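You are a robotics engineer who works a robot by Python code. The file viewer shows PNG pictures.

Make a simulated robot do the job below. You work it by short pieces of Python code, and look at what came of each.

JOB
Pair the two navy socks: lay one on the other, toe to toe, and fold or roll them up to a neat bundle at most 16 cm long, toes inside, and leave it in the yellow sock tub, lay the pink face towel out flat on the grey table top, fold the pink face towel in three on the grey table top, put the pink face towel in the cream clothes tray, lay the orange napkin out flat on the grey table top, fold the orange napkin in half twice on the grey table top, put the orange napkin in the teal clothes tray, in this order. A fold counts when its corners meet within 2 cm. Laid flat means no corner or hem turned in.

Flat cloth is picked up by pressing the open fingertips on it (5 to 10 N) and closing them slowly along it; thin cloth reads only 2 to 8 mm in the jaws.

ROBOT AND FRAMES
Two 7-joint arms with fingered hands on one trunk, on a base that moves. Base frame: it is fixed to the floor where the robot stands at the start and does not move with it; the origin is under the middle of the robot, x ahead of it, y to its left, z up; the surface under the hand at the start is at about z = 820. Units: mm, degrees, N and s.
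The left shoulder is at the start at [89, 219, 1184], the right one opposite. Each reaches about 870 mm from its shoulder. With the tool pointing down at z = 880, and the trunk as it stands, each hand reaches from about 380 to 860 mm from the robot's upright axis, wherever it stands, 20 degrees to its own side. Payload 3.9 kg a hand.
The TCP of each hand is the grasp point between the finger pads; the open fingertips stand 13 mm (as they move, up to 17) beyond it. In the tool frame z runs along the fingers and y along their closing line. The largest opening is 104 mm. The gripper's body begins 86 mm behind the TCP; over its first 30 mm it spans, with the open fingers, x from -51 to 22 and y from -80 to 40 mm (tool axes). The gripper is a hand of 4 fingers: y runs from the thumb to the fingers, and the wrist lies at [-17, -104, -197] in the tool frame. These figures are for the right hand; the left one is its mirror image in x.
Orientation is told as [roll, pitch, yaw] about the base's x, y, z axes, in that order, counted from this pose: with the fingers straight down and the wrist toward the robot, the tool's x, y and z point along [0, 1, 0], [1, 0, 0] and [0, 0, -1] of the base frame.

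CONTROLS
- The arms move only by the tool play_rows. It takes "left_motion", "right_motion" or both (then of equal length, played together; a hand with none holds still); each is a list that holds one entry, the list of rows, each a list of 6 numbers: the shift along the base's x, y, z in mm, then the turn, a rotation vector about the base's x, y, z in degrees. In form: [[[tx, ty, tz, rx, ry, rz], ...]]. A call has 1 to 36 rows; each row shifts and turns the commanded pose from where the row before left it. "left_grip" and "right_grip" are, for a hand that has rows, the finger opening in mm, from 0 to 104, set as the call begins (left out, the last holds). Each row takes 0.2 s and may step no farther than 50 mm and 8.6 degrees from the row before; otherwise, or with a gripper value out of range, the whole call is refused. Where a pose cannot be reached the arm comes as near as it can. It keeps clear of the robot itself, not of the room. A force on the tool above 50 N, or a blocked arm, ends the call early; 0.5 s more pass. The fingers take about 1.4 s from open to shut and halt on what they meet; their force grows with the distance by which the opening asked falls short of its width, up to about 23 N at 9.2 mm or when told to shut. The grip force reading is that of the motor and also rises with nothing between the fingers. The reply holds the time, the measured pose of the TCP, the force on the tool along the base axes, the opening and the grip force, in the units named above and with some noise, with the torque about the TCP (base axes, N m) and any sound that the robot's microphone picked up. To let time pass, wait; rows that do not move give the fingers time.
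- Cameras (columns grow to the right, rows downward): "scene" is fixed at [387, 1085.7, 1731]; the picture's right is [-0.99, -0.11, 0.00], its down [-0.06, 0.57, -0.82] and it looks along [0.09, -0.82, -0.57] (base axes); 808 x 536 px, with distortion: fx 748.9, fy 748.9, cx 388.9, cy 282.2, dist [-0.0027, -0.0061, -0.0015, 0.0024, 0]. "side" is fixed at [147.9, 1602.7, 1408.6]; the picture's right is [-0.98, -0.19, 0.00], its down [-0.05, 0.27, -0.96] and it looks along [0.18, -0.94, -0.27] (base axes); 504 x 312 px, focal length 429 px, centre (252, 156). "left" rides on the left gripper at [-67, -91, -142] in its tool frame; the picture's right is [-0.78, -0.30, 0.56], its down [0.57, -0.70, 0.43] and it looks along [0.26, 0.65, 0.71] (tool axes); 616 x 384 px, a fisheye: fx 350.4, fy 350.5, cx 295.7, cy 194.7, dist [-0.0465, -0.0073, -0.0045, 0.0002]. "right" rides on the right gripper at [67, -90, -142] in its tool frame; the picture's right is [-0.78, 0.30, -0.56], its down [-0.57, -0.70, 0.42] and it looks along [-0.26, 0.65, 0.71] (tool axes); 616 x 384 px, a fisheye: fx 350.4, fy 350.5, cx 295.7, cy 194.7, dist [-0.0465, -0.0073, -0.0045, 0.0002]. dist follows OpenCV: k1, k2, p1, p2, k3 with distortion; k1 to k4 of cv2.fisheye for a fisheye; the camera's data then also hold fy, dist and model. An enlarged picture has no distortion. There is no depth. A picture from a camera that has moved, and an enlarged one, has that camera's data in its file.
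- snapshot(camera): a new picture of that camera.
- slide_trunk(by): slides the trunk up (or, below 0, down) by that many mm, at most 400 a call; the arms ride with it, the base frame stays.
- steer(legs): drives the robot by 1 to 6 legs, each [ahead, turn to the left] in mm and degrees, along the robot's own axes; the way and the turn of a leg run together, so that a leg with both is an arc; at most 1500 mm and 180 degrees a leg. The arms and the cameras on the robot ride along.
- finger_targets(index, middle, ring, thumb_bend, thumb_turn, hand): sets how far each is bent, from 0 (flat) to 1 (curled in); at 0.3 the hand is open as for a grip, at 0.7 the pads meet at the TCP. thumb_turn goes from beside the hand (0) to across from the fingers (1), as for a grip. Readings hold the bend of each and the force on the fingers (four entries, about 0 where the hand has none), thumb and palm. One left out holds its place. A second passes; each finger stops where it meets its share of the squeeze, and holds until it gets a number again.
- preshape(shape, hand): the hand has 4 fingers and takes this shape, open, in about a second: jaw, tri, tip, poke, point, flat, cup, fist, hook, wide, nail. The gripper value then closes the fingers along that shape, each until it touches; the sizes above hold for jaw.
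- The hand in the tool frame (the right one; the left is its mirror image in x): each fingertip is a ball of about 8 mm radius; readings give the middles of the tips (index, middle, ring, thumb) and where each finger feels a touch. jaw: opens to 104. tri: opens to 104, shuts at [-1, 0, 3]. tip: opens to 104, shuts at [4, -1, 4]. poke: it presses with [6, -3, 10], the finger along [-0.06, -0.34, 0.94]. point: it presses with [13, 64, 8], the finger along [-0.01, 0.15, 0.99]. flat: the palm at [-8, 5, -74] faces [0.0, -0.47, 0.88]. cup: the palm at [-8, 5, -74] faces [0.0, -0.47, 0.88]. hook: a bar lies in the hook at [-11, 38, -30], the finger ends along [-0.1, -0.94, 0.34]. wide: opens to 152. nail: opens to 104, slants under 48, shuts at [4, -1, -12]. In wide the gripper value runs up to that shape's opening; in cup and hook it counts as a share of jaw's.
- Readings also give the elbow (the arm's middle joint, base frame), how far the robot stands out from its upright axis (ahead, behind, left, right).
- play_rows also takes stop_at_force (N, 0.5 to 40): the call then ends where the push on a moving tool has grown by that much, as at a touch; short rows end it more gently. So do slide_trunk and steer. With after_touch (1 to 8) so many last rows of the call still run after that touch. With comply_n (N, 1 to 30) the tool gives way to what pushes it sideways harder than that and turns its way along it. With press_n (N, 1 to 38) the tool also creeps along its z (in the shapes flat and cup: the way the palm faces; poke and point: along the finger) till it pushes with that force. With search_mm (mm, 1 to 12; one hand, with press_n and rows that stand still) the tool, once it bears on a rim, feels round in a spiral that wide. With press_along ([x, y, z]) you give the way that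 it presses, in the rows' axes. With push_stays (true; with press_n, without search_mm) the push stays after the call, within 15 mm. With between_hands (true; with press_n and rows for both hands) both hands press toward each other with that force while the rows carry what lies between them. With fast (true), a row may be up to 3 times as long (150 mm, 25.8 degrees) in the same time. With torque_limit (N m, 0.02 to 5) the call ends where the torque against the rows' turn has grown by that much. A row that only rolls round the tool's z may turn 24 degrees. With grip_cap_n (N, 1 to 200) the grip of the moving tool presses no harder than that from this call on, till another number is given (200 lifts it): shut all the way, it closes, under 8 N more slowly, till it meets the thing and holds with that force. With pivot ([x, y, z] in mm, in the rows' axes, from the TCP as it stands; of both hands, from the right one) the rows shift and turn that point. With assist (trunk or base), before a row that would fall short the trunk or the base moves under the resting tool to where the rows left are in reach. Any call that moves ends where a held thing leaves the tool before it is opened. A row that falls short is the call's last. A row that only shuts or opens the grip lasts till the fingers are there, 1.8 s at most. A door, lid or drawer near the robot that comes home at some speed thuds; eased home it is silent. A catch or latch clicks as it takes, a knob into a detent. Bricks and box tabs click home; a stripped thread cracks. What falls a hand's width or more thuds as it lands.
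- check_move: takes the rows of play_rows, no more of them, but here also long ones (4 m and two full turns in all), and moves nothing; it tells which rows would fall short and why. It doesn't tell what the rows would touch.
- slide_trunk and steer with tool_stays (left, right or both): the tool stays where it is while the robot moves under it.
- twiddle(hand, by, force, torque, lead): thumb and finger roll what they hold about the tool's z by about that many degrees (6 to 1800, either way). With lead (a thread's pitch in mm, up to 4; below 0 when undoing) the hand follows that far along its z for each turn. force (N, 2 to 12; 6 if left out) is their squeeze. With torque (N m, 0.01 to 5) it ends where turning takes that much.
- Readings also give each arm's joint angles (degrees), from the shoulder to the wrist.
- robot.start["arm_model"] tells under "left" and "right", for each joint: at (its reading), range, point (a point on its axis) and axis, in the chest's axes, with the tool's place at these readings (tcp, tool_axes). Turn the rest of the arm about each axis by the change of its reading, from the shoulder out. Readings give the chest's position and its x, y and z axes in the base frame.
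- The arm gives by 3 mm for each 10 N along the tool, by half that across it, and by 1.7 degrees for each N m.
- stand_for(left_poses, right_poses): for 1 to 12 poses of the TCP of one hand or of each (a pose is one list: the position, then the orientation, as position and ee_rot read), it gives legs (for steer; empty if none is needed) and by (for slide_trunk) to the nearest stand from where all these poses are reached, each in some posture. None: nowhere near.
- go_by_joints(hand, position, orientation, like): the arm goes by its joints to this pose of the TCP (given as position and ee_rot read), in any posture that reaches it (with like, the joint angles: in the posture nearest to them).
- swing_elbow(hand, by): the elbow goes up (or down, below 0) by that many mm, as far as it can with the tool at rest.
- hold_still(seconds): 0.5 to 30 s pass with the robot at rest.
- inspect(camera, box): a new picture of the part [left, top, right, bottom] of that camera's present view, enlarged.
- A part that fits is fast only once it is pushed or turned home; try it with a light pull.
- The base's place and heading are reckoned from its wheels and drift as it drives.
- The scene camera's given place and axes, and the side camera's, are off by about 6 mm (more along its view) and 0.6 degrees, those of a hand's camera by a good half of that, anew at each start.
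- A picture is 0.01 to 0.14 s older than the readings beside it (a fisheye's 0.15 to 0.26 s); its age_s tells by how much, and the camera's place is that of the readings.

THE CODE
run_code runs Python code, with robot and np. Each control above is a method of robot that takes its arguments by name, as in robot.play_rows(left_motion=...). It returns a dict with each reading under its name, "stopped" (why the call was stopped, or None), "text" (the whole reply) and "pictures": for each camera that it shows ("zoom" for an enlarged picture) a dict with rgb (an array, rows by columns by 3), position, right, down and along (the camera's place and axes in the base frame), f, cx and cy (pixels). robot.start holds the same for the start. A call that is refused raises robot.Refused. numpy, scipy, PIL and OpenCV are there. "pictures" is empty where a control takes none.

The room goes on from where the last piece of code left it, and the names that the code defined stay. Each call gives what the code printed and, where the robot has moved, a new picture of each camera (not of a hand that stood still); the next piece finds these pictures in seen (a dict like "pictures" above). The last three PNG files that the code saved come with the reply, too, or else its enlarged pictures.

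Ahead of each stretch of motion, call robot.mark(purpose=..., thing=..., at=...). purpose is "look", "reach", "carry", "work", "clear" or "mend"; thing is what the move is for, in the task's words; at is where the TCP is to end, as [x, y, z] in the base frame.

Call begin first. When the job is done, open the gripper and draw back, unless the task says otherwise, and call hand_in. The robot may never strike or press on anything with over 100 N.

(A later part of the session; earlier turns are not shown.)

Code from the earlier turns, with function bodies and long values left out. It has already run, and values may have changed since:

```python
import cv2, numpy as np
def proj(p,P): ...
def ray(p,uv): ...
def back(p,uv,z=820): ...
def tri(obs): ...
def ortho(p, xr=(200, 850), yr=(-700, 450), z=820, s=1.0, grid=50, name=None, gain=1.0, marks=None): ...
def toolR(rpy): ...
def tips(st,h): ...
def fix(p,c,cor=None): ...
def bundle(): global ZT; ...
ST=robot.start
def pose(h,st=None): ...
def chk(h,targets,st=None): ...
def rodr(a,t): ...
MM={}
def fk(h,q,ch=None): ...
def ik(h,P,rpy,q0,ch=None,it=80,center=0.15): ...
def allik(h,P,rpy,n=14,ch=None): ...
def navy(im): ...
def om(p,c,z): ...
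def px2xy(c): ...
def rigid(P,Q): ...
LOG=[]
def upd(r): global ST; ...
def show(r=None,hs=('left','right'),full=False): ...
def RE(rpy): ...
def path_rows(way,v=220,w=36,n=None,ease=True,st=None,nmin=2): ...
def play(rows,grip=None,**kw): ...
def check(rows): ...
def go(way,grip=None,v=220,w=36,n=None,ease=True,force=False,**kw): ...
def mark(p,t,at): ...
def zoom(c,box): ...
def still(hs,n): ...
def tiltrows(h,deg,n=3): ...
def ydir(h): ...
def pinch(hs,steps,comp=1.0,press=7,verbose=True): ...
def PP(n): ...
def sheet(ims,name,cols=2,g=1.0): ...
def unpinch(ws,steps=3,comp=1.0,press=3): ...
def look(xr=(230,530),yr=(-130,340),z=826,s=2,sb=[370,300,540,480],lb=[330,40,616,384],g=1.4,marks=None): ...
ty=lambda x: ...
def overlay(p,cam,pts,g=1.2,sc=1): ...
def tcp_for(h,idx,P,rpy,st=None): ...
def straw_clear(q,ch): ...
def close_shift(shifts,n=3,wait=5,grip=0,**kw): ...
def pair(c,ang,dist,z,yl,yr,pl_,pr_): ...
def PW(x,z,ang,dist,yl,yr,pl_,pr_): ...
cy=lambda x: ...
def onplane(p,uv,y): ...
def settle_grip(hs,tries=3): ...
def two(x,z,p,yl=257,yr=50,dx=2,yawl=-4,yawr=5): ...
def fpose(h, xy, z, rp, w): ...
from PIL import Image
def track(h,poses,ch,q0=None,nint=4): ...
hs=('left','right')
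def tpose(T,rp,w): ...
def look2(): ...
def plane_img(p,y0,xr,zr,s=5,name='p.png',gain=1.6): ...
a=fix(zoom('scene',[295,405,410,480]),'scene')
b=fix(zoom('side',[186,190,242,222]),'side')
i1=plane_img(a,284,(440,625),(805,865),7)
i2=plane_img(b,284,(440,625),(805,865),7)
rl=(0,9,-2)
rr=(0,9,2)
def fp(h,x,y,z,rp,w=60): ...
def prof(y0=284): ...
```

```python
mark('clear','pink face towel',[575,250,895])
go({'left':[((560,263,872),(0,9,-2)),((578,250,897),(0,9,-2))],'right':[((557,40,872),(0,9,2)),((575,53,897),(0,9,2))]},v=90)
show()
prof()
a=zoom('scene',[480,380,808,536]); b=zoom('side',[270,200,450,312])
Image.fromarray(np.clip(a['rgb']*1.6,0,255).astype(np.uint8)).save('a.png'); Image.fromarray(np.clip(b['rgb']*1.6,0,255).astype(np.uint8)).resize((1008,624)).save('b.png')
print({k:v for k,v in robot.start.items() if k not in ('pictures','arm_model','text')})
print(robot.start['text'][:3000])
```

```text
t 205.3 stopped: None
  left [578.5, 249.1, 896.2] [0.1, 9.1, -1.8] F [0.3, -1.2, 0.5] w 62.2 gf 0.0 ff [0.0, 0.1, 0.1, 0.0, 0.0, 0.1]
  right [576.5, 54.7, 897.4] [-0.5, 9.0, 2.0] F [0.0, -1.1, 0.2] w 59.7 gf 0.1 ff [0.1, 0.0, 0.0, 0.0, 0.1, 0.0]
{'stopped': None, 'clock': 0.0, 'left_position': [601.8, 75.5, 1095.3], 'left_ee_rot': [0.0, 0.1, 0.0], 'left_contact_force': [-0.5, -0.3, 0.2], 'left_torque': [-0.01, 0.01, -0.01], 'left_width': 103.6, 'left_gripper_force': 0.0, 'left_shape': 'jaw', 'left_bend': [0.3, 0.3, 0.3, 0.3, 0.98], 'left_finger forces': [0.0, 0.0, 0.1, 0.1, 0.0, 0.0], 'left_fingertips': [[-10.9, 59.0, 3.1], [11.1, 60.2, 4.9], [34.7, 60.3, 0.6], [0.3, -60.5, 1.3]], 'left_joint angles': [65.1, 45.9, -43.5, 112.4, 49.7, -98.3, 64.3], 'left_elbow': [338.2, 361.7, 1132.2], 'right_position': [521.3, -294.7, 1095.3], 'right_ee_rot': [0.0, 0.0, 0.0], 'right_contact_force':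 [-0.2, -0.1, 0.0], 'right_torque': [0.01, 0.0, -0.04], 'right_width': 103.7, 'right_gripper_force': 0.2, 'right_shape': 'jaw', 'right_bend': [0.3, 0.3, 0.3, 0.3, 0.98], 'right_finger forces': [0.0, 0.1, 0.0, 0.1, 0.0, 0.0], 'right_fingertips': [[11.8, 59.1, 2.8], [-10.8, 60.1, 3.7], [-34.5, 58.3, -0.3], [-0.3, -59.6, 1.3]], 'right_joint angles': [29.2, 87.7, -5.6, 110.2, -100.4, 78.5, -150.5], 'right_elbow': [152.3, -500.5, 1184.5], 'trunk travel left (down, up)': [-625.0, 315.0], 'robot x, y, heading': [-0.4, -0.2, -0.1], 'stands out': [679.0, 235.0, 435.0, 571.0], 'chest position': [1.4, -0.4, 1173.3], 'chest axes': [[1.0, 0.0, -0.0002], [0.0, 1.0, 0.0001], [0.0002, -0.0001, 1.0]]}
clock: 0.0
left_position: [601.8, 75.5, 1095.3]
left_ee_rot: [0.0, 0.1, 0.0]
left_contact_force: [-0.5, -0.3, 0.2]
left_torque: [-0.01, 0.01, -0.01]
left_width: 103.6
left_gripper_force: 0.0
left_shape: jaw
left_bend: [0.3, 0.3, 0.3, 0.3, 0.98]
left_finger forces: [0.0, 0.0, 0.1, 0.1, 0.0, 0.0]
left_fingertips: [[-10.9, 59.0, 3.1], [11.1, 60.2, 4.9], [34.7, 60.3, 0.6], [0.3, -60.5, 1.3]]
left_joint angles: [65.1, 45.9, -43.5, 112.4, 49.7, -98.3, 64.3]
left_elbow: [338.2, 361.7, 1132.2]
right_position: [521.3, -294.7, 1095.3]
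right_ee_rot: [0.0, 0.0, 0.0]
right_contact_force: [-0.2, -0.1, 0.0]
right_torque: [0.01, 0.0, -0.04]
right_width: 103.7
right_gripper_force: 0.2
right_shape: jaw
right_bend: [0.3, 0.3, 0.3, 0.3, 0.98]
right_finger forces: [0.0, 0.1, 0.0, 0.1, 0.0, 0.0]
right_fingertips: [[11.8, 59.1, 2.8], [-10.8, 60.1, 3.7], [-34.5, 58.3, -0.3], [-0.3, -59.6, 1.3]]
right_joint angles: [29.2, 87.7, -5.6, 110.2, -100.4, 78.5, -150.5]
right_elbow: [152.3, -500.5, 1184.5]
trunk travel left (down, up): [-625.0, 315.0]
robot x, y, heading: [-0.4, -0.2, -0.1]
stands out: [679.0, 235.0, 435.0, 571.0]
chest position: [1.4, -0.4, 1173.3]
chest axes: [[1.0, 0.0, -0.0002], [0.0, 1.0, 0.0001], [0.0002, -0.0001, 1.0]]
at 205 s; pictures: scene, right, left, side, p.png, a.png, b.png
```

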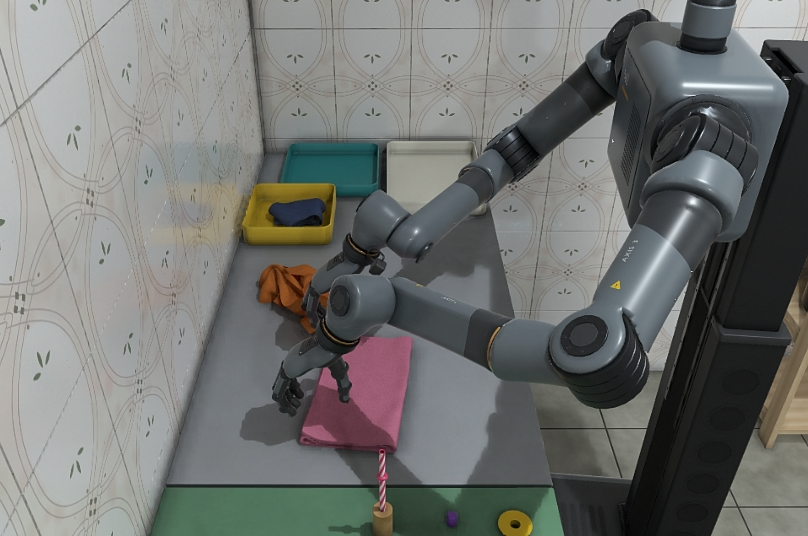

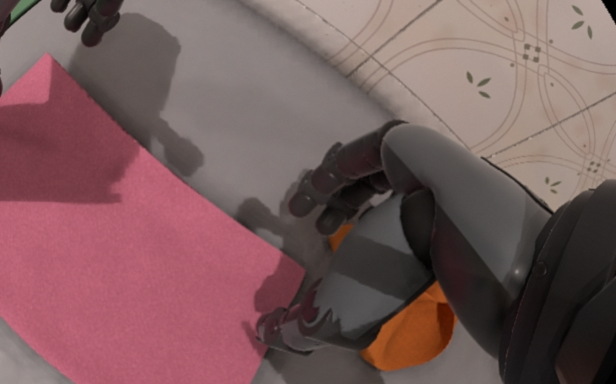

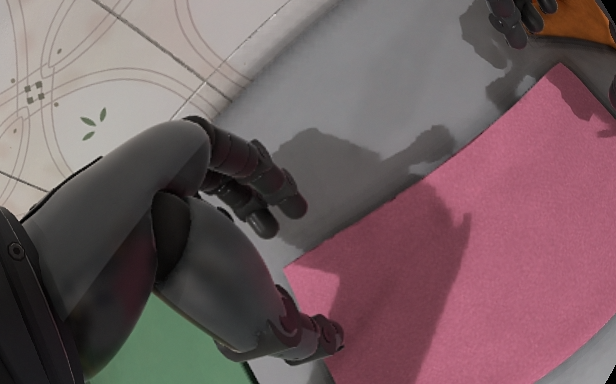

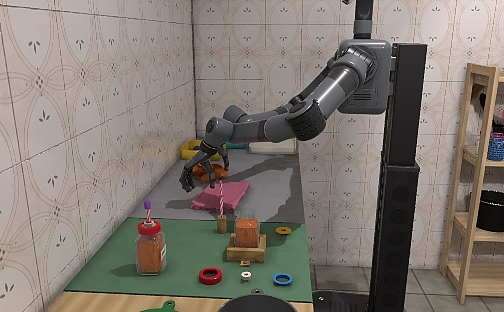

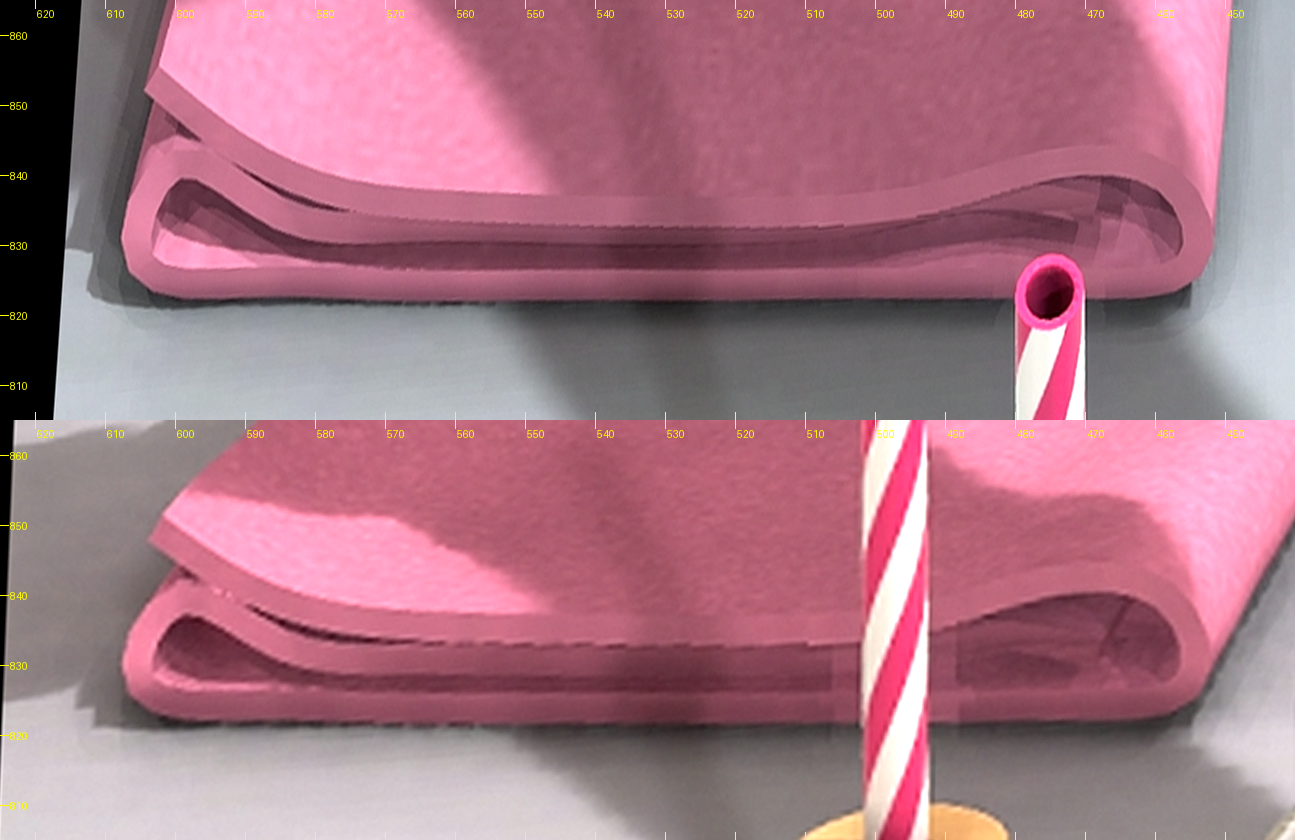

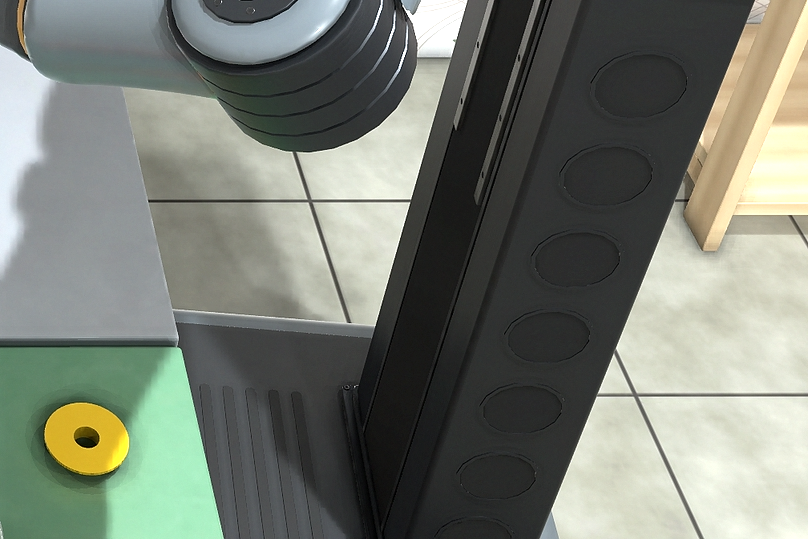

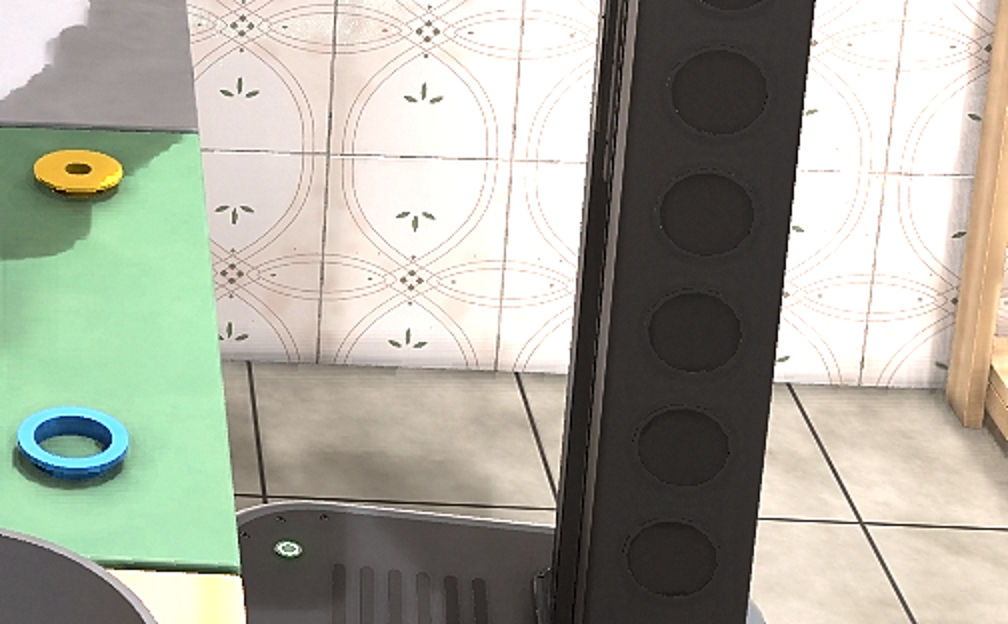

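```python
A=fix(a,'scene');B=fix(b,'side'); k=B['rgb'].shape[1]/1008
for z in (150,180,210,240,270,300):
    print(z,back(A,(175,310),z).round(0),back(A,(372,326),z).round(0),'|',back(B,(310*k,503*k),z).round(0),back(B,(550*k,525*k),z).round(0),back(B,(240*k,516*k),z).round(0))
print('wall foot',back(B,(220*k,360*k),0).round(0),back(B,(940*k,392*k),0).round(0),'shelf',back(B,(965*k,428*k),0).round(0),back(A,(708,250),0).round(0))
L=fix(robot.snapshot(camera='left')['pictures']['left'],'left'); Rr=fix(robot.snapshot(camera='right')['pictures']['right'],'right')
print('cornerR',tri([(L,(560,63)),(Rr,(305,270))]))
print('cornerL',tri([(L,(283,268)),(Rr,(49,53))]))
c=zoom('right',[240,220,360,340]); d=zoom('left',[500,20,616,130])
sheet([c['rgb'],d['rgb']],'s1.png',cols=2,g=1.5)
try:
    r=robot.snapshot(camera='side')['pictures']['side']; Image.fromarray(r['rgb']).resize((1512,936)).save('b.png')
except Exception as e: print(e)
```

```text
150 [  80. -289.  150.] [-130. -290.  150.] | [ 126. -353.  150.] [ -88. -359.  150.] [ 189. -320.  150.]
180 [  86. -263.  180.] [-121. -264.  180.] | [ 127. -306.  180.] [ -82. -312.  180.] [ 188. -274.  180.]
210 [  92. -237.  210.] [-111. -238.  210.] | [ 127. -260.  210.] [ -76. -265.  210.] [ 187. -228.  210.]
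240 [  98. -211.  240.] [-101. -212.  240.] | [ 128. -213.  240.] [ -71. -219.  240.] [ 186. -183.  240.]
270 [ 104. -185.  270.] [ -91. -186.  270.] | [ 128. -166.  270.] [ -65. -172.  270.] [ 185. -137.  270.]
300 [ 109. -158.  300.] [ -82. -159.  300.] | [ 129. -120.  300.] [ -60. -125.  300.] [184. -91. 300.]
wall foot [ 231. -855.    0.] [-562. -937.    0.] shelf [-572. -864.    0.] [-613. -588.    0.]
cornerR (array([600.5,  23.5, 837.7]), [np.float64(0.9778169177181397), np.float64(0.9778169177182681)])
cornerL (array([606.5, 284.3, 842.1]), [np.float64(1.986505295135668), np.float64(1.9865052951357511)])
at 205 s; pictures: s1.png, b.png
```

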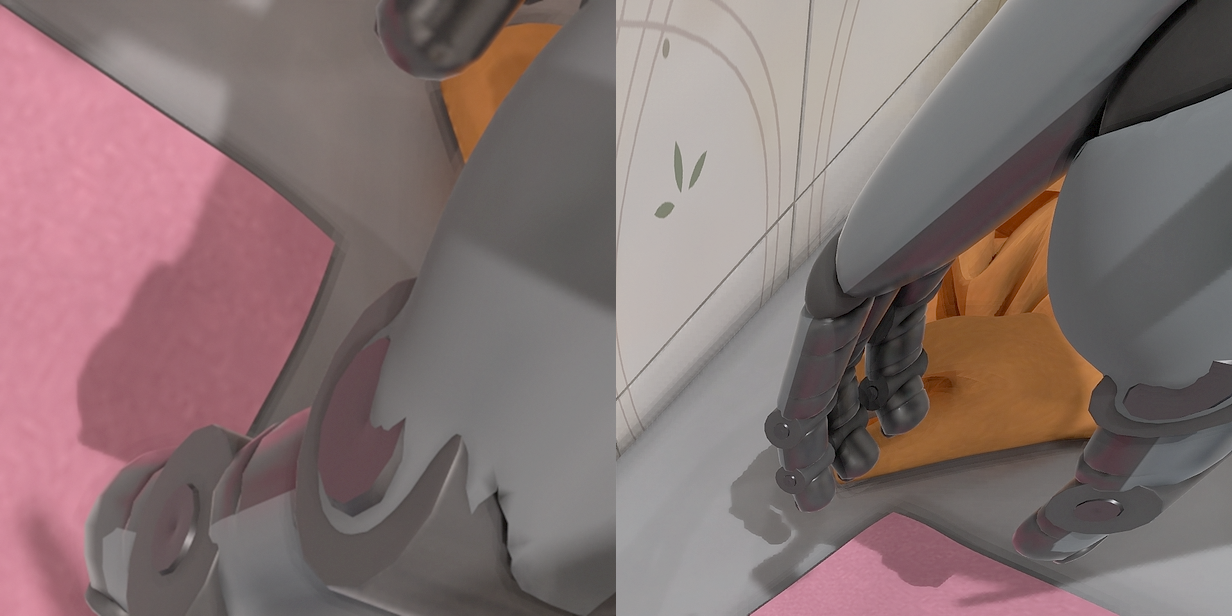

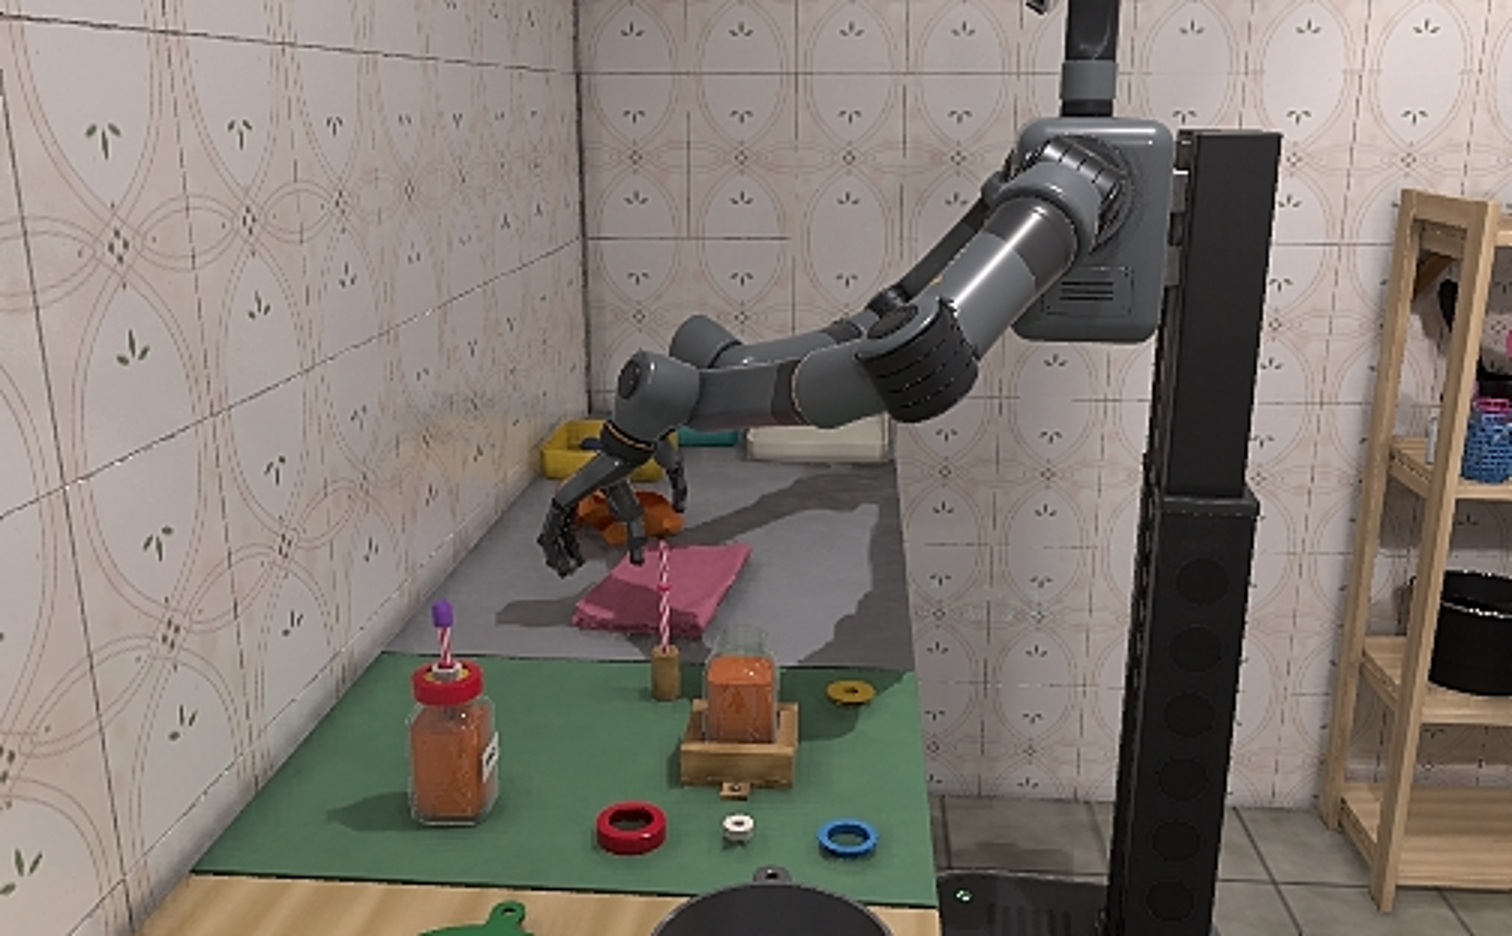

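```python
import os,glob
print(os.getcwd()); fs=sorted(glob.glob('*.png'),key=os.path.getmtime); print(len(fs),fs[-40:])
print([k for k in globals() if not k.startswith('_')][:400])
```

```text
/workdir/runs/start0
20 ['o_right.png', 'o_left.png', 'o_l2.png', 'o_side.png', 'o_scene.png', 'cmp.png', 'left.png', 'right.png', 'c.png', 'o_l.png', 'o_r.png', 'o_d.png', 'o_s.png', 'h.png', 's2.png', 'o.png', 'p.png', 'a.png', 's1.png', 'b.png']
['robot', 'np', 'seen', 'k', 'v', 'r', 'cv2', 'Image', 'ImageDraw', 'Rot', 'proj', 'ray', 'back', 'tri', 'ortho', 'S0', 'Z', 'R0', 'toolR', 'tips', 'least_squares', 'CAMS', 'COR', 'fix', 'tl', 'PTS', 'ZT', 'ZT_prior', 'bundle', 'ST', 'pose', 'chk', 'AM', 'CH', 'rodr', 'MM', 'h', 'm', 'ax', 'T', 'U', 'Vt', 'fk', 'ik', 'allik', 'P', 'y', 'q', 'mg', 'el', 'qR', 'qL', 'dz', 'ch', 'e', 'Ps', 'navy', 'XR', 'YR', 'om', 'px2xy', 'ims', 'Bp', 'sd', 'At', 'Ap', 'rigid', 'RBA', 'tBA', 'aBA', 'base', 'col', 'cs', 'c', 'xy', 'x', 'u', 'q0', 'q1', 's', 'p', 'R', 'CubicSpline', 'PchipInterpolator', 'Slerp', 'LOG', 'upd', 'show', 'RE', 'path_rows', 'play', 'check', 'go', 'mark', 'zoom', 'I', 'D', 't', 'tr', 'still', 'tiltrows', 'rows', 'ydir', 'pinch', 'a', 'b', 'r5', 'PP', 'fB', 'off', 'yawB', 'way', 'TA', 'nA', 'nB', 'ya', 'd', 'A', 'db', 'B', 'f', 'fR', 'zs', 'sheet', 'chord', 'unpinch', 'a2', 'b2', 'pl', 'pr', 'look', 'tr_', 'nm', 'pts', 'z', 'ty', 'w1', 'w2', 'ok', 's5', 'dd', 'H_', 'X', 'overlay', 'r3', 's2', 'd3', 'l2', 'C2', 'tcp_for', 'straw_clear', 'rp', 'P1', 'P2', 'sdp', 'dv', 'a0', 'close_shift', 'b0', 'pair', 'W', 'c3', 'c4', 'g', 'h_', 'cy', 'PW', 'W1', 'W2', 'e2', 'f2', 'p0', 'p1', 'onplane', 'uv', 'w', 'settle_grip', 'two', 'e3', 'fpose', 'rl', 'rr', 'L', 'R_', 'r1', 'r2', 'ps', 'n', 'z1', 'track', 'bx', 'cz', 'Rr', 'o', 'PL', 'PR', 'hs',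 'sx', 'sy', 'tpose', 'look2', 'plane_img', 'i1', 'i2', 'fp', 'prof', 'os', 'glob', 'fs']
at 205 s; pictures: none, as the robot has not moved
```

```python
print(type(LOG),len(LOG)); print(type(LOG[-1]), list(LOG[-1].keys())[:8] if isinstance(LOG[-1],dict) else LOG[-1])
cand=[]
for i,r in enumerate(LOG):
    if isinstance(r,dict) and r.get('pictures'):
        for c in ('left','right'):
            if c in r['pictures']:
                p=r['pictures'][c]; pos=np.array(p['position'])
                edge=213+(325-pos[1])*0.103
                cand.append((round(pos[0]-edge),i,c,pos.round(0),r['clock']))
cand.sort(key=lambda t:t[0]); print(cand[:14])
print(os.listdir('/workdir'),os.listdir('/workdir/runs'))
```

```text
<class 'list'> 104
<class 'dict'> ['stopped', 'text', 'clock', 'left_position', 'left_ee_rot', 'left_contact_force', 'left_torque', 'left_width']
[]
['pics', 'runs'] ['start0']
at 205 s; pictures: none, as the robot has not moved
```

```python
fs=sorted(glob.glob('/workdir/pics/**/*.png',recursive=True)); print(len(fs),fs[:4],fs[-6:])
for f in fs[-200:]:
    if f.endswith('right.png'):
        im=Image.open(f); print(f,str(im.info)[:400]); break
```

```text
0 [] []
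at 205 s; pictures: none, as the robot has not moved
```

View /workdir/pics

```text
4.0K	/workdir/pics
```

```python
def cam_at(h,P,rpy,ref):
    R0_=toolR(ST[h+'_ee_rot']);P0=np.array(ST[h+'_position']);R1=toolR(rpy);M=R1@R0_.T
    p=dict(ref);p['position']=np.array(P)+M@(np.array(ref['position'])-P0)
    for k in('right','down','along'):p[k]=M@np.array(ref[k])
    return p
pr_=cam_at('right',(301.7,46.8,845.5),(0.2,-4.6,4.8),Rr); print(pr_['position'])
for uv in [(43,318),(22,302),(2,245),(10,255),(30,360),(90,380)]:
    print(uv,[back(pr_,uv,z).round(0) for z in (0,243,500,780)])
pl_=cam_at('left',(301.1,254.7,845.4),(0.2,-5.2,-3.7),L); print(pl_['position'])
for uv in [(527,383),(560,335),(615,285),(470,378),(490,370),(555,372)]:
    print(uv,[back(pl_,uv,z).round(0) for z in (0,243,500,780)])
```

```text
[188.6 106.8 984.5]
(43, 318) [array([267., 283.,   0.]), array([248., 240., 243.]), array([227., 194., 500.]), array([205., 143., 780.])]
(22, 302) [array([257., 358.,   0.]), array([240., 296., 243.]), array([222., 231., 500.]), array([203., 159., 780.])]
(2, 245) [array([333., 516.,   0.]), array([298., 415., 243.]), array([260., 308., 500.]), array([219., 192., 780.])]
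(10, 255) [array([332., 475.,   0.]), array([296., 384., 243.]), array([259., 288., 500.]), array([218., 183., 780.])]
(30, 360) [array([139., 250.,   0.]), array([151., 214., 243.]), array([164., 177., 500.]), array([178., 137., 780.])]
(90, 380) [array([213.,  86.,   0.]), array([207.,  91., 243.]), array([200.,  96., 500.]), array([194., 102., 780.])]
[192.5 195.9 977.3]
(527, 383) [array([175., 176.,   0.]), array([179., 181., 243.]), array([184., 186., 500.]), array([189., 192., 780.])]
(560, 335) [array([225.,  35.,   0.]), array([217.,  75., 243.]), array([209., 117., 500.]), array([199., 163., 780.])]
(615, 285) [array([ 208., -182.,    0.]), array([204., -88., 243.]), array([200.,  11., 500.]), array([196., 120., 780.])]
(470, 378) [array([290., 301.,   0.]), array([266., 275., 243.]), array([240., 247., 500.]), array([212., 217., 780.])]
(490, 370) [array([276., 244.,   0.]), array([255., 232., 243.]), array([233., 219., 500.]), array([209., 206., 780.])]
(555, 372) [array([146.,  97.,   0.]), array([157., 121., 243.]), array([170., 148., 500.]), array([183., 176., 780.])]
at 205 s; pictures: none, as the robot has not moved
```

```python
z1=fix(zoom('scene',[230,125,500,255]),'scene')
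ortho(z1,(280,900),(-850,-280),860,1.5,name='o.png')
def toRob(P,rp,b):
    c,s=np.cos(np.radians(b[2])),np.sin(np.radians(b[2]));d=np.array(P,float)-[b[0],b[1],0]
    return np.array([c*d[0]+s*d[1],-s*d[0]+c*d[1],d[2]]),np.array([rp[0],rp[1],rp[2]-b[2]],float)
def evalstand(b,cz,LP,RP):
    ch=np.array([0,0,cz],float);res=[]
    for h,PP_ in (('left',LP),('right',RP)):
        o=track(h,[toRob(P,rp,b) for P,rp in PP_],ch,nint=3)
        res.append((max(x[0] for x in o),min(x[1] for x in o)))
    return res
LPc=[((365,-546,1050),(0,0,2)),((365,-546,970),(0,0,2)),((474,-534,850),(0,8,2))]
RPc=[((386,-745,1050),(0,0,8)),((386,-745,970),(0,0,8)),((495,-733,850),(0,8,8))]
LPt=[((640,-580,1050),(0,-5,0)),((772,-565,845),(0,0,0))]
RPt=[((655,-720,1050),(0,-5,6)),((787,-704,845),(0,0,6))]
import time;t0=time.time()
for b in [(60,-150,-45),(100,-200,-45),(120,-250,-35),(150,-300,-30),(100,-350,-20),(150,-350,-20),(180,-380,-15),(200,-400,-25)]:
    for cz in (1230,1313):
        print(b,cz,'cream',np.round(evalstand(b,cz,LPc,RPc),0).tolist(),'teal',np.round(evalstand(b,cz,LPt,RPt),0).tolist())
print(time.time()-t0)
```

```text
(60, -150, -45) 1230 cream [[0.0, 13.0], [0.0, 44.0]] teal [[22.0, 16.0], [255.0, 13.0]]
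(60, -150, -45) 1313 cream [[0.0, 3.0], [24.0, 25.0]] teal [[58.0, 20.0], [294.0, 8.0]]
(100, -200, -45) 1230 cream [[0.0, 10.0], [0.0, 33.0]] teal [[0.0, 10.0], [194.0, 23.0]]
(100, -200, -45) 1313 cream [[0.0, 1.0], [0.0, 35.0]] teal [[0.0, 12.0], [219.0, 18.0]]
(120, -250, -35) 1230 cream [[0.0, 8.0], [0.0, 15.0]] teal [[0.0, 10.0], [93.0, 10.0]]
(120, -250, -35) 1313 cream [[7.0, 1.0], [0.0, 16.0]] teal [[0.0, 11.0], [154.0, 13.0]]
(150, -300, -30) 1230 cream [[0.0, 3.0], [0.0, 1.0]] teal [[0.0, 8.0], [0.0, 37.0]]
(150, -300, -30) 1313 cream [[201.0, 1.0], [0.0, 4.0]] teal [[0.0, 7.0], [56.0, 14.0]]
(100, -350, -20) 1230 cream [[0.0, 9.0], [70.0, 1.0]] teal [[0.0, 14.0], [0.0, 36.0]]
(100, -350, -20) 1313 cream [[156.0, 1.0], [38.0, 1.0]] teal [[0.0, 15.0], [45.0, 12.0]]
(150, -350, -20) 1230 cream [[0.0, 3.0], [142.0, 1.0]] teal [[0.0, 10.0], [0.0, 25.0]]
(150, -350, -20) 1313 cream [[37.0, 1.0], [115.0, 1.0]] teal [[0.0, 9.0], [0.0, 28.0]]
(180, -380, -15) 1230 cream [[6.0, 1.0], [322.0, 1.0]] teal [[0.0, 9.0], [0.0, 13.0]]
(180, -380, -15) 1313 cream [[0.0, 6.0], [269.0, 1.0]] teal [[0.0, 6.0], [0.0, 17.0]]
(200, -400, -25) 1230 cream [[23.0, 1.0], [351.0, 1.0]] teal [[0.0, 7.0], [0.0, 16.0]]
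(200, -400, -25) 1313 cream [[0.0, 11.0], [302.0, 1.0]] teal [[7.0, 1.0], [0.0, 19.0]]
11.469500064849854
at 205 s; pictures: o.png
```

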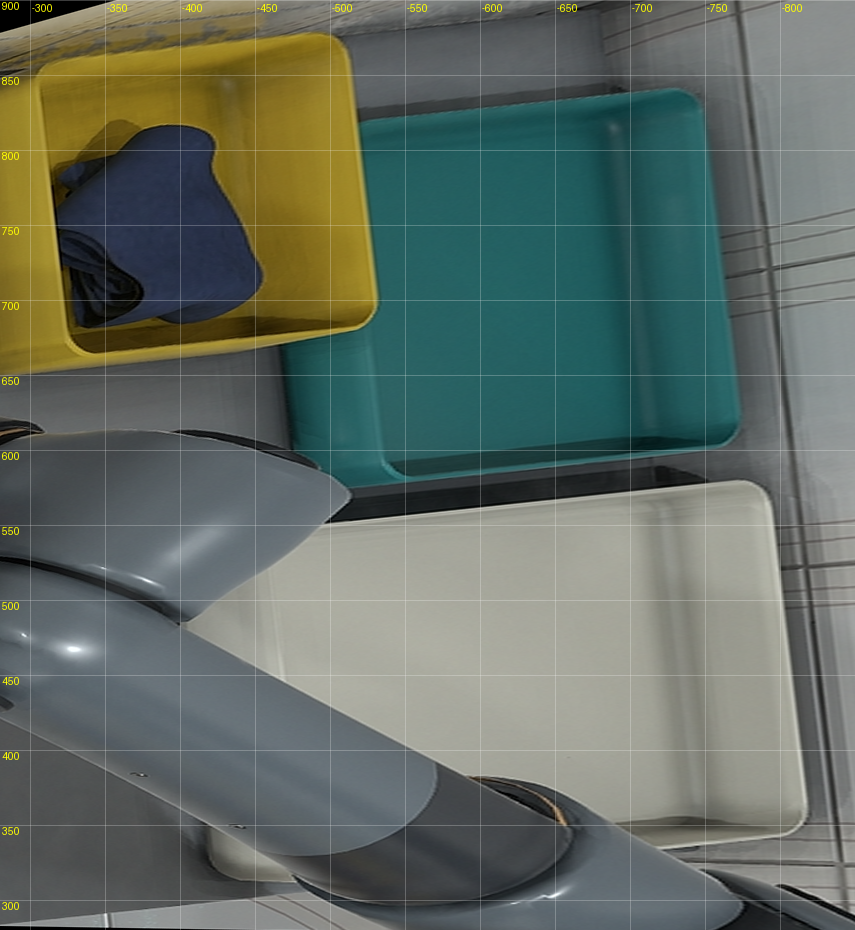

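```python
LPc=[((365,-546,1040),(0,0,-4)),((365,-546,970),(0,0,-4)),((474,-534,850),(0,6,-4))]
RPc=[((386,-745,1040),(0,0,4)),((386,-745,970),(0,0,4)),((495,-733,850),(0,6,4))]
for th,d in [(45,80),(45,140),(55,100),(55,160),(55,220),(65,160),(65,220),(75,200)]:
  for back_ in (0,20,35):
    b=(d*np.cos(np.radians(th)),-d*np.sin(np.radians(th)),-th+back_)
    print((th,d,back_),np.round(b,0),[np.round(evalstand(b,cz,LPc,RPc),0).tolist() for cz in (1200,1260,1313)])
```

```text
(45, 80, 0) [ 57. -57. -45.] [[[0.0, 10.0], [45.0, 22.0]], [[0.0, 7.0], [71.0, 22.0]], [[0.0, 7.0], [87.0, 8.0]]]
(45, 80, 20) [ 57. -57. -25.] [[[139.0, 1.0], [0.0, 44.0]], [[132.0, 1.0], [0.0, 42.0]], [[188.0, 1.0], [12.0, 26.0]]]
(45, 80, 35) [ 57. -57. -10.] [[[423.0, 1.0], [0.0, 40.0]], [[469.0, 1.0], [0.0, 43.0]], [[361.0, 1.0], [0.0, 41.0]]]
(45, 140, 0) [ 99. -99. -45.] [[[0.0, 13.0], [0.0, 42.0]], [[0.0, 7.0], [0.0, 36.0]], [[0.0, 2.0], [23.0, 28.0]]]
(45, 140, 20) [ 99. -99. -25.] [[[0.0, 10.0], [0.0, 42.0]], [[0.0, 5.0], [0.0, 42.0]], [[148.0, 1.0], [0.0, 43.0]]]
(45, 140, 35) [ 99. -99. -10.] [[[130.0, 1.0], [0.0, 35.0]], [[284.0, 1.0], [0.0, 35.0]], [[408.0, 1.0], [0.0, 30.0]]]
(55, 100, 0) [ 57. -82. -55.] [[[0.0, 12.0], [63.0, 18.0]], [[0.0, 7.0], [100.0, 26.0]], [[0.0, 2.0], [130.0, 24.0]]]
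(55, 100, 20) [ 57. -82. -35.] [[[0.0, 12.0], [0.0, 43.0]], [[0.0, 10.0], [0.0, 30.0]], [[0.0, 10.0], [29.0, 24.0]]]
(55, 100, 35) [ 57. -82. -20.] [[[1086.0, 1.0], [0.0, 48.0]], [[319.0, 1.0], [0.0, 48.0]], [[200.0, 1.0], [0.0, 49.0]]]
(55, 160, 0) [  92. -131.  -55.] [[[0.0, 14.0], [0.0, 33.0]], [[0.0, 9.0], [24.0, 28.0]], [[0.0, 2.0], [57.0, 13.0]]]
(55, 160, 20) [  92. -131.  -35.] [[[0.0, 14.0], [0.0, 40.0]], [[0.0, 8.0], [0.0, 40.0]], [[0.0, 2.0], [0.0, 42.0]]]
(55, 160, 35) [  92. -131.  -20.] [[[0.0, 11.0], [0.0, 33.0]], [[0.0, 7.0], [0.0, 33.0]], [[32.0, 1.0], [0.0, 35.0]]]
(55, 220, 0) [ 126. -180.  -55.] [[[0.0, 10.0], [0.0, 41.0]], [[0.0, 7.0], [0.0, 42.0]], [[2.0, 1.0], [0.0, 39.0]]]
(55, 220, 20) [ 126. -180.  -35.] [[[0.0, 17.0], [0.0, 26.0]], [[0.0, 10.0], [0.0, 26.0]], [[1.0, 1.0], [0.0, 27.0]]]
(55, 220, 35) [ 126. -180.  -20.] [[[0.0, 16.0], [0.0, 20.0]], [[0.0, 9.0], [0.0, 20.0]], [[0.0, 2.0], [0.0, 22.0]]]
(65, 160, 0) [  68. -145.  -65.] [[[0.0, 11.0], [66.0, 23.0]], [[0.0, 7.0], [90.0, 18.0]], [[0.0, 2.0], [128.0, 18.0]]]
(65, 160, 20) [  68. -145.  -45.] [[[0.0, 14.0], [0.0, 44.0]], [[0.0, 9.0], [0.0, 44.0]], [[0.0, 2.0], [8.0, 11.0]]]
(65, 160, 35) [  68. -145.  -30.] [[[0.0, 14.0], [0.0, 37.0]], [[0.0, 8.0], [0.0, 37.0]], [[0.0, 4.0], [0.0, 39.0]]]
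(65, 220, 0) [  93. -199.  -65.] [[[0.0, 6.0], [0.0, 25.0]], [[0.0, 5.0], [18.0, 9.0]], [[2.0, 1.0], [49.0, 15.0]]]
(65, 220, 20) [  93. -199.  -45.] [[[0.0, 16.0], [0.0, 33.0]], [[0.0, 9.0], [0.0, 33.0]], [[1.0, 1.0], [0.0, 35.0]]]
(65, 220, 35) [  93. -199.  -30.] [[[0.0, 16.0], [0.0, 23.0]], [[0.0, 9.0], [0.0, 23.0]], [[2.0, 1.0], [0.0, 25.0]]]
(75, 200, 0) [  52. -193.  -75.] [[[30.0, 1.0], [104.0, 3.0]], [[20.0, 1.0], [135.0, 8.0]], [[3.0, 1.0], [167.0, 7.0]]]
(75, 200, 20) [  52. -193.  -55.] [[[0.0, 12.0], [0.0, 34.0]], [[0.0, 8.0], [9.0, 12.0]], [[0.0, 2.0], [47.0, 24.0]]]
(75, 200, 35) [  52. -193.  -40.] [[[0.0, 15.0], [0.0, 36.0]], [[0.0, 9.0], [0.0, 37.0]], [[0.0, 1.0], [0.0, 39.0]]]
at 205 s; pictures: none, as the robot has not moved
```

```python
def relcheck(b,cz,LP,RP,pre=True):
    dz=ST['chest position'][2]-cz
    def cv(L_): 
        out=[]
        for P,rp in L_:
            p,r=toRob(P,rp,b); out.append((p+[0,0,dz],tuple(r)))
        return out
    way={'left':cv(LP),'right':cv(RP)}
    if pre:
        way['left']=[((520,250,1030+dz),(0,0,-4))]+way['left']; way['right']=[((520,50,1030+dz),(0,0,4))]+way['right']
    rows=path_rows(way,v=400,w=60,ease=False)
    return len(rows['left']),check(rows)
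LPc=[((365,-546,1030),(0,0,-2)),((365,-546,970),(0,0,-2)),((474,-534,850),(0,6,-2))]
RPc=[((386,-745,1030),(0,0,8)),((386,-745,970),(0,0,8)),((495,-733,850),(0,6,8))]
for b,cz in [((93,-199,-45),1210),((60,-230,-40),1210),((30,-260,-35),1210),((92,-131,-50),1210),((120,-170,-45),1210),((60,-230,-40),1160)]:
    n,(ok,t)=relcheck(b,cz,LPc,RPc); print(b,cz,n,ok,t[:420].replace('\n',' | ')); 
    o=track('left',[toRob(P,rp,b) for P,rp in LPc],np.array([0,0,cz],float)); print('   L',[(x[1],x[2].tolist()) for x in o])
    o=track('right',[toRob(P,rp,b) for P,rp in RPc],np.array([0,0,cz],float)); print('   R',[(x[1],x[3].tolist()) for x in o])
print(MM['left']['rg'])
```

```text
(93, -199, -45) 1210 24 True every row is in reach | left fingertips at the last pose, as now bent (base frame): [[540.0, 51.0, 945.0], [525.0, 67.0, 945.0], [511.0, 83.0, 949.0], [477.0, 7.0, 954.0]] | right fingertips at the last pose, as now bent (base frame): [[676.0, -58.0, 944.0], [693.0, -71.0, 944.0], [711.0, -84.0, 948.0], [638.0, -125.0, 953.0]]
   L [(np.float64(17.8), [112.0, 30.0, -93.0, 120.0, 87.0, -97.0, 153.0]), (np.float64(14.8), [116.0, 24.0, -105.0, 119.0, 86.0, -86.0, 157.0]), (np.float64(24.6), [75.0, 38.0, -96.0, 111.0, 51.0, -90.0, 140.0])]
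   R [(np.float64(34.5), [249.0, -453.0, 1155.0]), (np.float64(35.3), [242.0, -454.0, 1144.0]), (np.float64(59.5), [321.0, -343.0, 1098.0])]
(60, -230, -40) 1210 24 True every row is in reach | left fingertips at the last pose, as now bent (base frame): [[548.0, 49.0, 945.0], [535.0, 66.0, 945.0], [522.0, 83.0, 949.0], [481.0, 10.0, 954.0]] | right fingertips at the last pose, as now bent (base frame): [[674.0, -72.0, 944.0], [689.0, -86.0, 944.0], [706.0, -100.0, 948.0], [630.0, -136.0, 953.0]]
   L [(np.float64(16.7), [108.0, 33.0, -92.0, 124.0, 81.0, -98.0, 149.0]), (np.float64(18.1), [112.0, 28.0, -103.0, 122.0, 79.0, -88.0, 154.0]), (np.float64(25.9), [73.0, 39.0, -95.0, 111.0, 48.0, -89.0, 134.0])]
   R [(np.float64(29.7), [234.0, -463.0, 1156.0]), (np.float64(30.6), [227.0, -464.0, 1146.0]), (np.float64(60.2), [312.0, -357.0, 1096.0])]
(30, -260, -35) 1210 24 True every row is in reach | left fingertips at the last pose, as now bent (base frame): [[557.0, 43.0, 945.0], [546.0, 61.0, 945.0], [534.0, 79.0, 949.0], [487.0, 10.0, 954.0]] | right fingertips at the last pose, as now bent (base frame): [[672.0, -88.0, 944.0], [687.0, -104.0, 944.0], [702.0, -120.0, 948.0], [623.0, -148.0, 953.0]]
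   L [(np.float64(15.6), [104.0, 35.0, -90.0, 126.0, 76.0, -99.0, 144.0]), (np.float64(19.3), [108.0, 31.0, -102.0, 125.0, 73.0, -89.0, 150.0]), (np.float64(27.8), [72.0, 39.0, -93.0, 110.0, 45.0, -87.0, 128.0])]
   R [(np.float64(25.6), [219.0, -472.0, 1157.0]), (np.float64(26.6), [212.0, -473.0, 1147.0]), (np.float64(58.9), [302.0, -370.0, 1094.0])]
(92, -131, -50) 1210 25 True every row is in reach | left fingertips at the last pose, as now bent (base frame): [[586.0, 55.0, 945.0], [571.0, 69.0, 945.0], [555.0, 84.0, 948.0], [528.0, 5.0, 954.0]] | right fingertips at the last pose, as now bent (base frame): [[731.0, -42.0, 944.0], [749.0, -53.0, 944.0], [768.0, -64.0, 948.0], [699.0, -112.0, 953.0]]
   L [(np.float64(15.9), [108.0, 28.0, -93.0, 108.0, 85.0, -99.0, 147.0]), (np.float64(20.4), [113.0, 22.0, -105.0, 107.0, 86.0, -87.0, 152.0]), (np.float64(27.0), [77.0, 34.0, -96.0, 100.0, 56.0, -88.0, 137.0])]
   R [(np.float64(44.5), [302.0, -406.0, 1155.0]), (np.float64(51.4), [295.0, -407.0, 1140.0]), (np.float64(44.7), [357.0, -257.0, 1117.0])]
(120, -170, -45) 1210 25 True every row is in reach | left fingertips at the last pose, as now bent (base frame): [[541.0, 12.0, 945.0], [527.0, 27.0, 945.0], [512.0, 44.0, 949.0], [478.0, -33.0, 954.0]] | right fingertips at the last pose, as now bent (base frame): [[677.0, -98.0, 944.0], [694.0, -110.0, 944.0], [712.0, -123.0, 948.0], [639.0, -165.0, 953.0]]
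   L [(np.float64(18.4), [114.0, 23.0, -93.0, 112.0, 89.0, -97.0, 152.0]), (np.float64(16.1), [119.0, 17.0, -104.0, 111.0, 90.0, -84.0, 156.0]), (np.float64(25.6), [80.0, 30.0, -98.0, 106.0, 56.0, -89.0, 142.0])]
   R [(np.float64(36.5), [234.0, -464.0, 1159.0]), (np.float64(37.4), [227.0, -464.0, 1145.0]), (np.float64(58.3), [310.0, -360.0, 1096.0])]
(60, -230, -40) 1160 26 True every row is in reach | left fingertips at the last pose, as now bent (base frame): [[547.0, 49.0, 995.0], [535.0, 66.0, 995.0], [521.0, 83.0, 998.0], [481.0, 10.0, 1004.0]] | right fingertips at the last pose, as now bent (base frame): [[674.0, -72.0, 994.0], [690.0, -86.0, 994.0], [706.0, -100.0, 998.0], [630.0, -136.0, 1003.0]]
   L [(np.float64(19.3), [118.0, 36.0, -91.0, 124.0, 91.0, -96.0, 145.0]), (np.float64(20.2), [121.0, 31.0, -102.0, 124.0, 88.0, -86.0, 150.0]), (np.float64(27.5), [85.0, 42.0, -98.0, 116.0, 57.0, -87.0, 136.0])]
   R [(np.float64(30.2), [242.0, -462.0, 1126.0]), (np.float64(29.4), [232.0, -468.0, 1122.0]), (np.float64(57.1), [317.0, -370.0, 1073.0])]
[[ -66.  170.]
 [ -23.  147.]
 [-147.  147.]
 [   2.  144.]
 [-164.  164.]
 [-115.  115.]
 [-172.  172.]]
at 205 s; pictures: scene, side
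```

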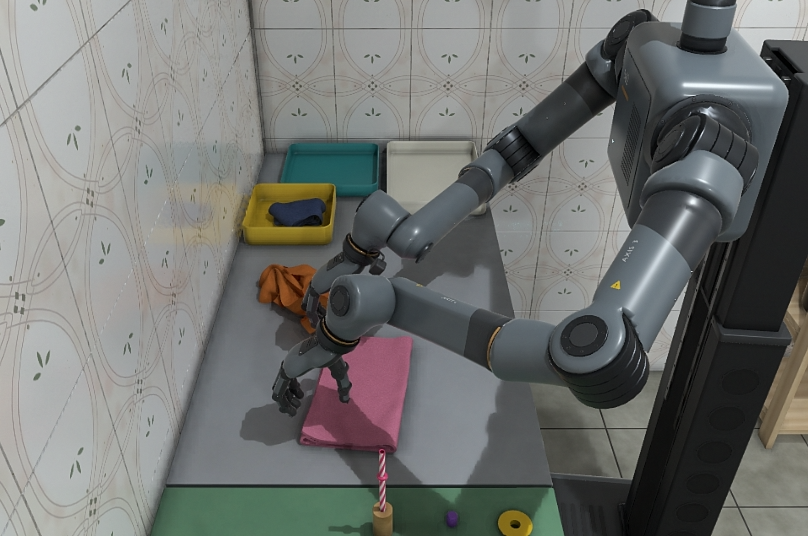

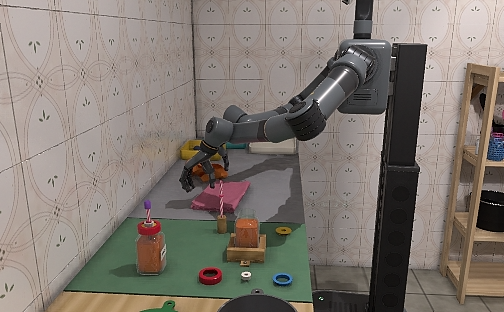

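```python
mark('reach','pink face towel',[590,250,840])
upd(robot.slide_trunk(by=-100,tool_stays='both')); show()
rl=(0,11.5,-4); rr=(0,11.5,3)
PL=tpose((556,252,845),rl,54); PR=tpose((554,53,845),rr,54)
go({'left':[(PL+[2,0,22],rl),(PL,rl)],'right':[(PR+[2,0,22],rr),(PR,rr)]},grip={'left':54,'right':54},v=90)
show(); print(tips(ST,'left').round(1),tips(ST,'right').round(1))
for k in range(2):
    play(still(hs,2),press_n=4); show()
    if min(ST['left_contact_force'][2],ST['right_contact_force'][2])>2: break
print(tips(ST,'left').round(1),tips(ST,'right').round(1)); print(ydir('left'))
look2()
```

```text
t 207.5 stopped: None
  left [578.8, 249.3, 896.5] [0.1, 9.1, -1.8] F [-0.5, -0.1, -0.2] w 62.2 gf 0.1 ff [0.1, 0.0, 0.0, 0.1, 0.0, 0.0]
  right [576.7, 54.7, 897.4] [-0.5, 9.0, 2.0] F [-0.5, -0.2, 1.0] w 59.7 gf 0.1 ff [0.0, 0.0, 0.1, 0.0, 0.1, 0.1]
t 209.1 stopped: None
  left [591.8, 249.2, 841.6] [-0.4, 11.5, -4.1] F [0.0, -0.3, 0.4] w 53.8 gf 0.1 ff [0.1, 0.1, 0.0, 0.1, 0.0, 0.0]
  right [588.5, 53.7, 839.8] [0.3, 11.2, 3.2] F [0.5, 0.1, 2.4] w 53.9 gf 0.0 ff [1.8, 0.0, 0.0, 0.0, 0.0, 0.0]
[[623.6 237.1 831.3]
 [625.4 257.3 831. ]
 [628.9 279.5 834.3]
 [555.7 252.5 845.5]] [[621.   66.  829.3]
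 [622.7  44.7 829.4]
 [624.7  23.4 832.5]
 [552.2  52.1 844.2]]
t 209.8 stopped: None
  left [590.5, 248.6, 839.5] [-0.3, 11.4, -4.1] F [1.4, 1.1, 2.4] w 53.9 gf 0.1 ff [2.3, 0.0, 0.1, 0.1, 0.0, 0.0]
  right [587.7, 54.2, 838.7] [0.4, 11.1, 3.0] F [1.4, -0.7, 3.2] w 53.7 gf 0.0 ff [3.1, 0.1, 0.0, 0.0, 0.1, 0.0]
[[622.8 235.8 828.7]
 [624.1 256.7 829. ]
 [627.6 278.9 832.3]
 [554.4 251.9 843.3]] [[620.2  66.3 828.3]
 [621.9  45.1 828.4]
 [623.8  23.7 831.4]
 [551.4  52.7 843.1]]
[ 1.  -0.1  0. ]
at 210 s; pictures: scene, right, left, side, s1.png, s2.png
```

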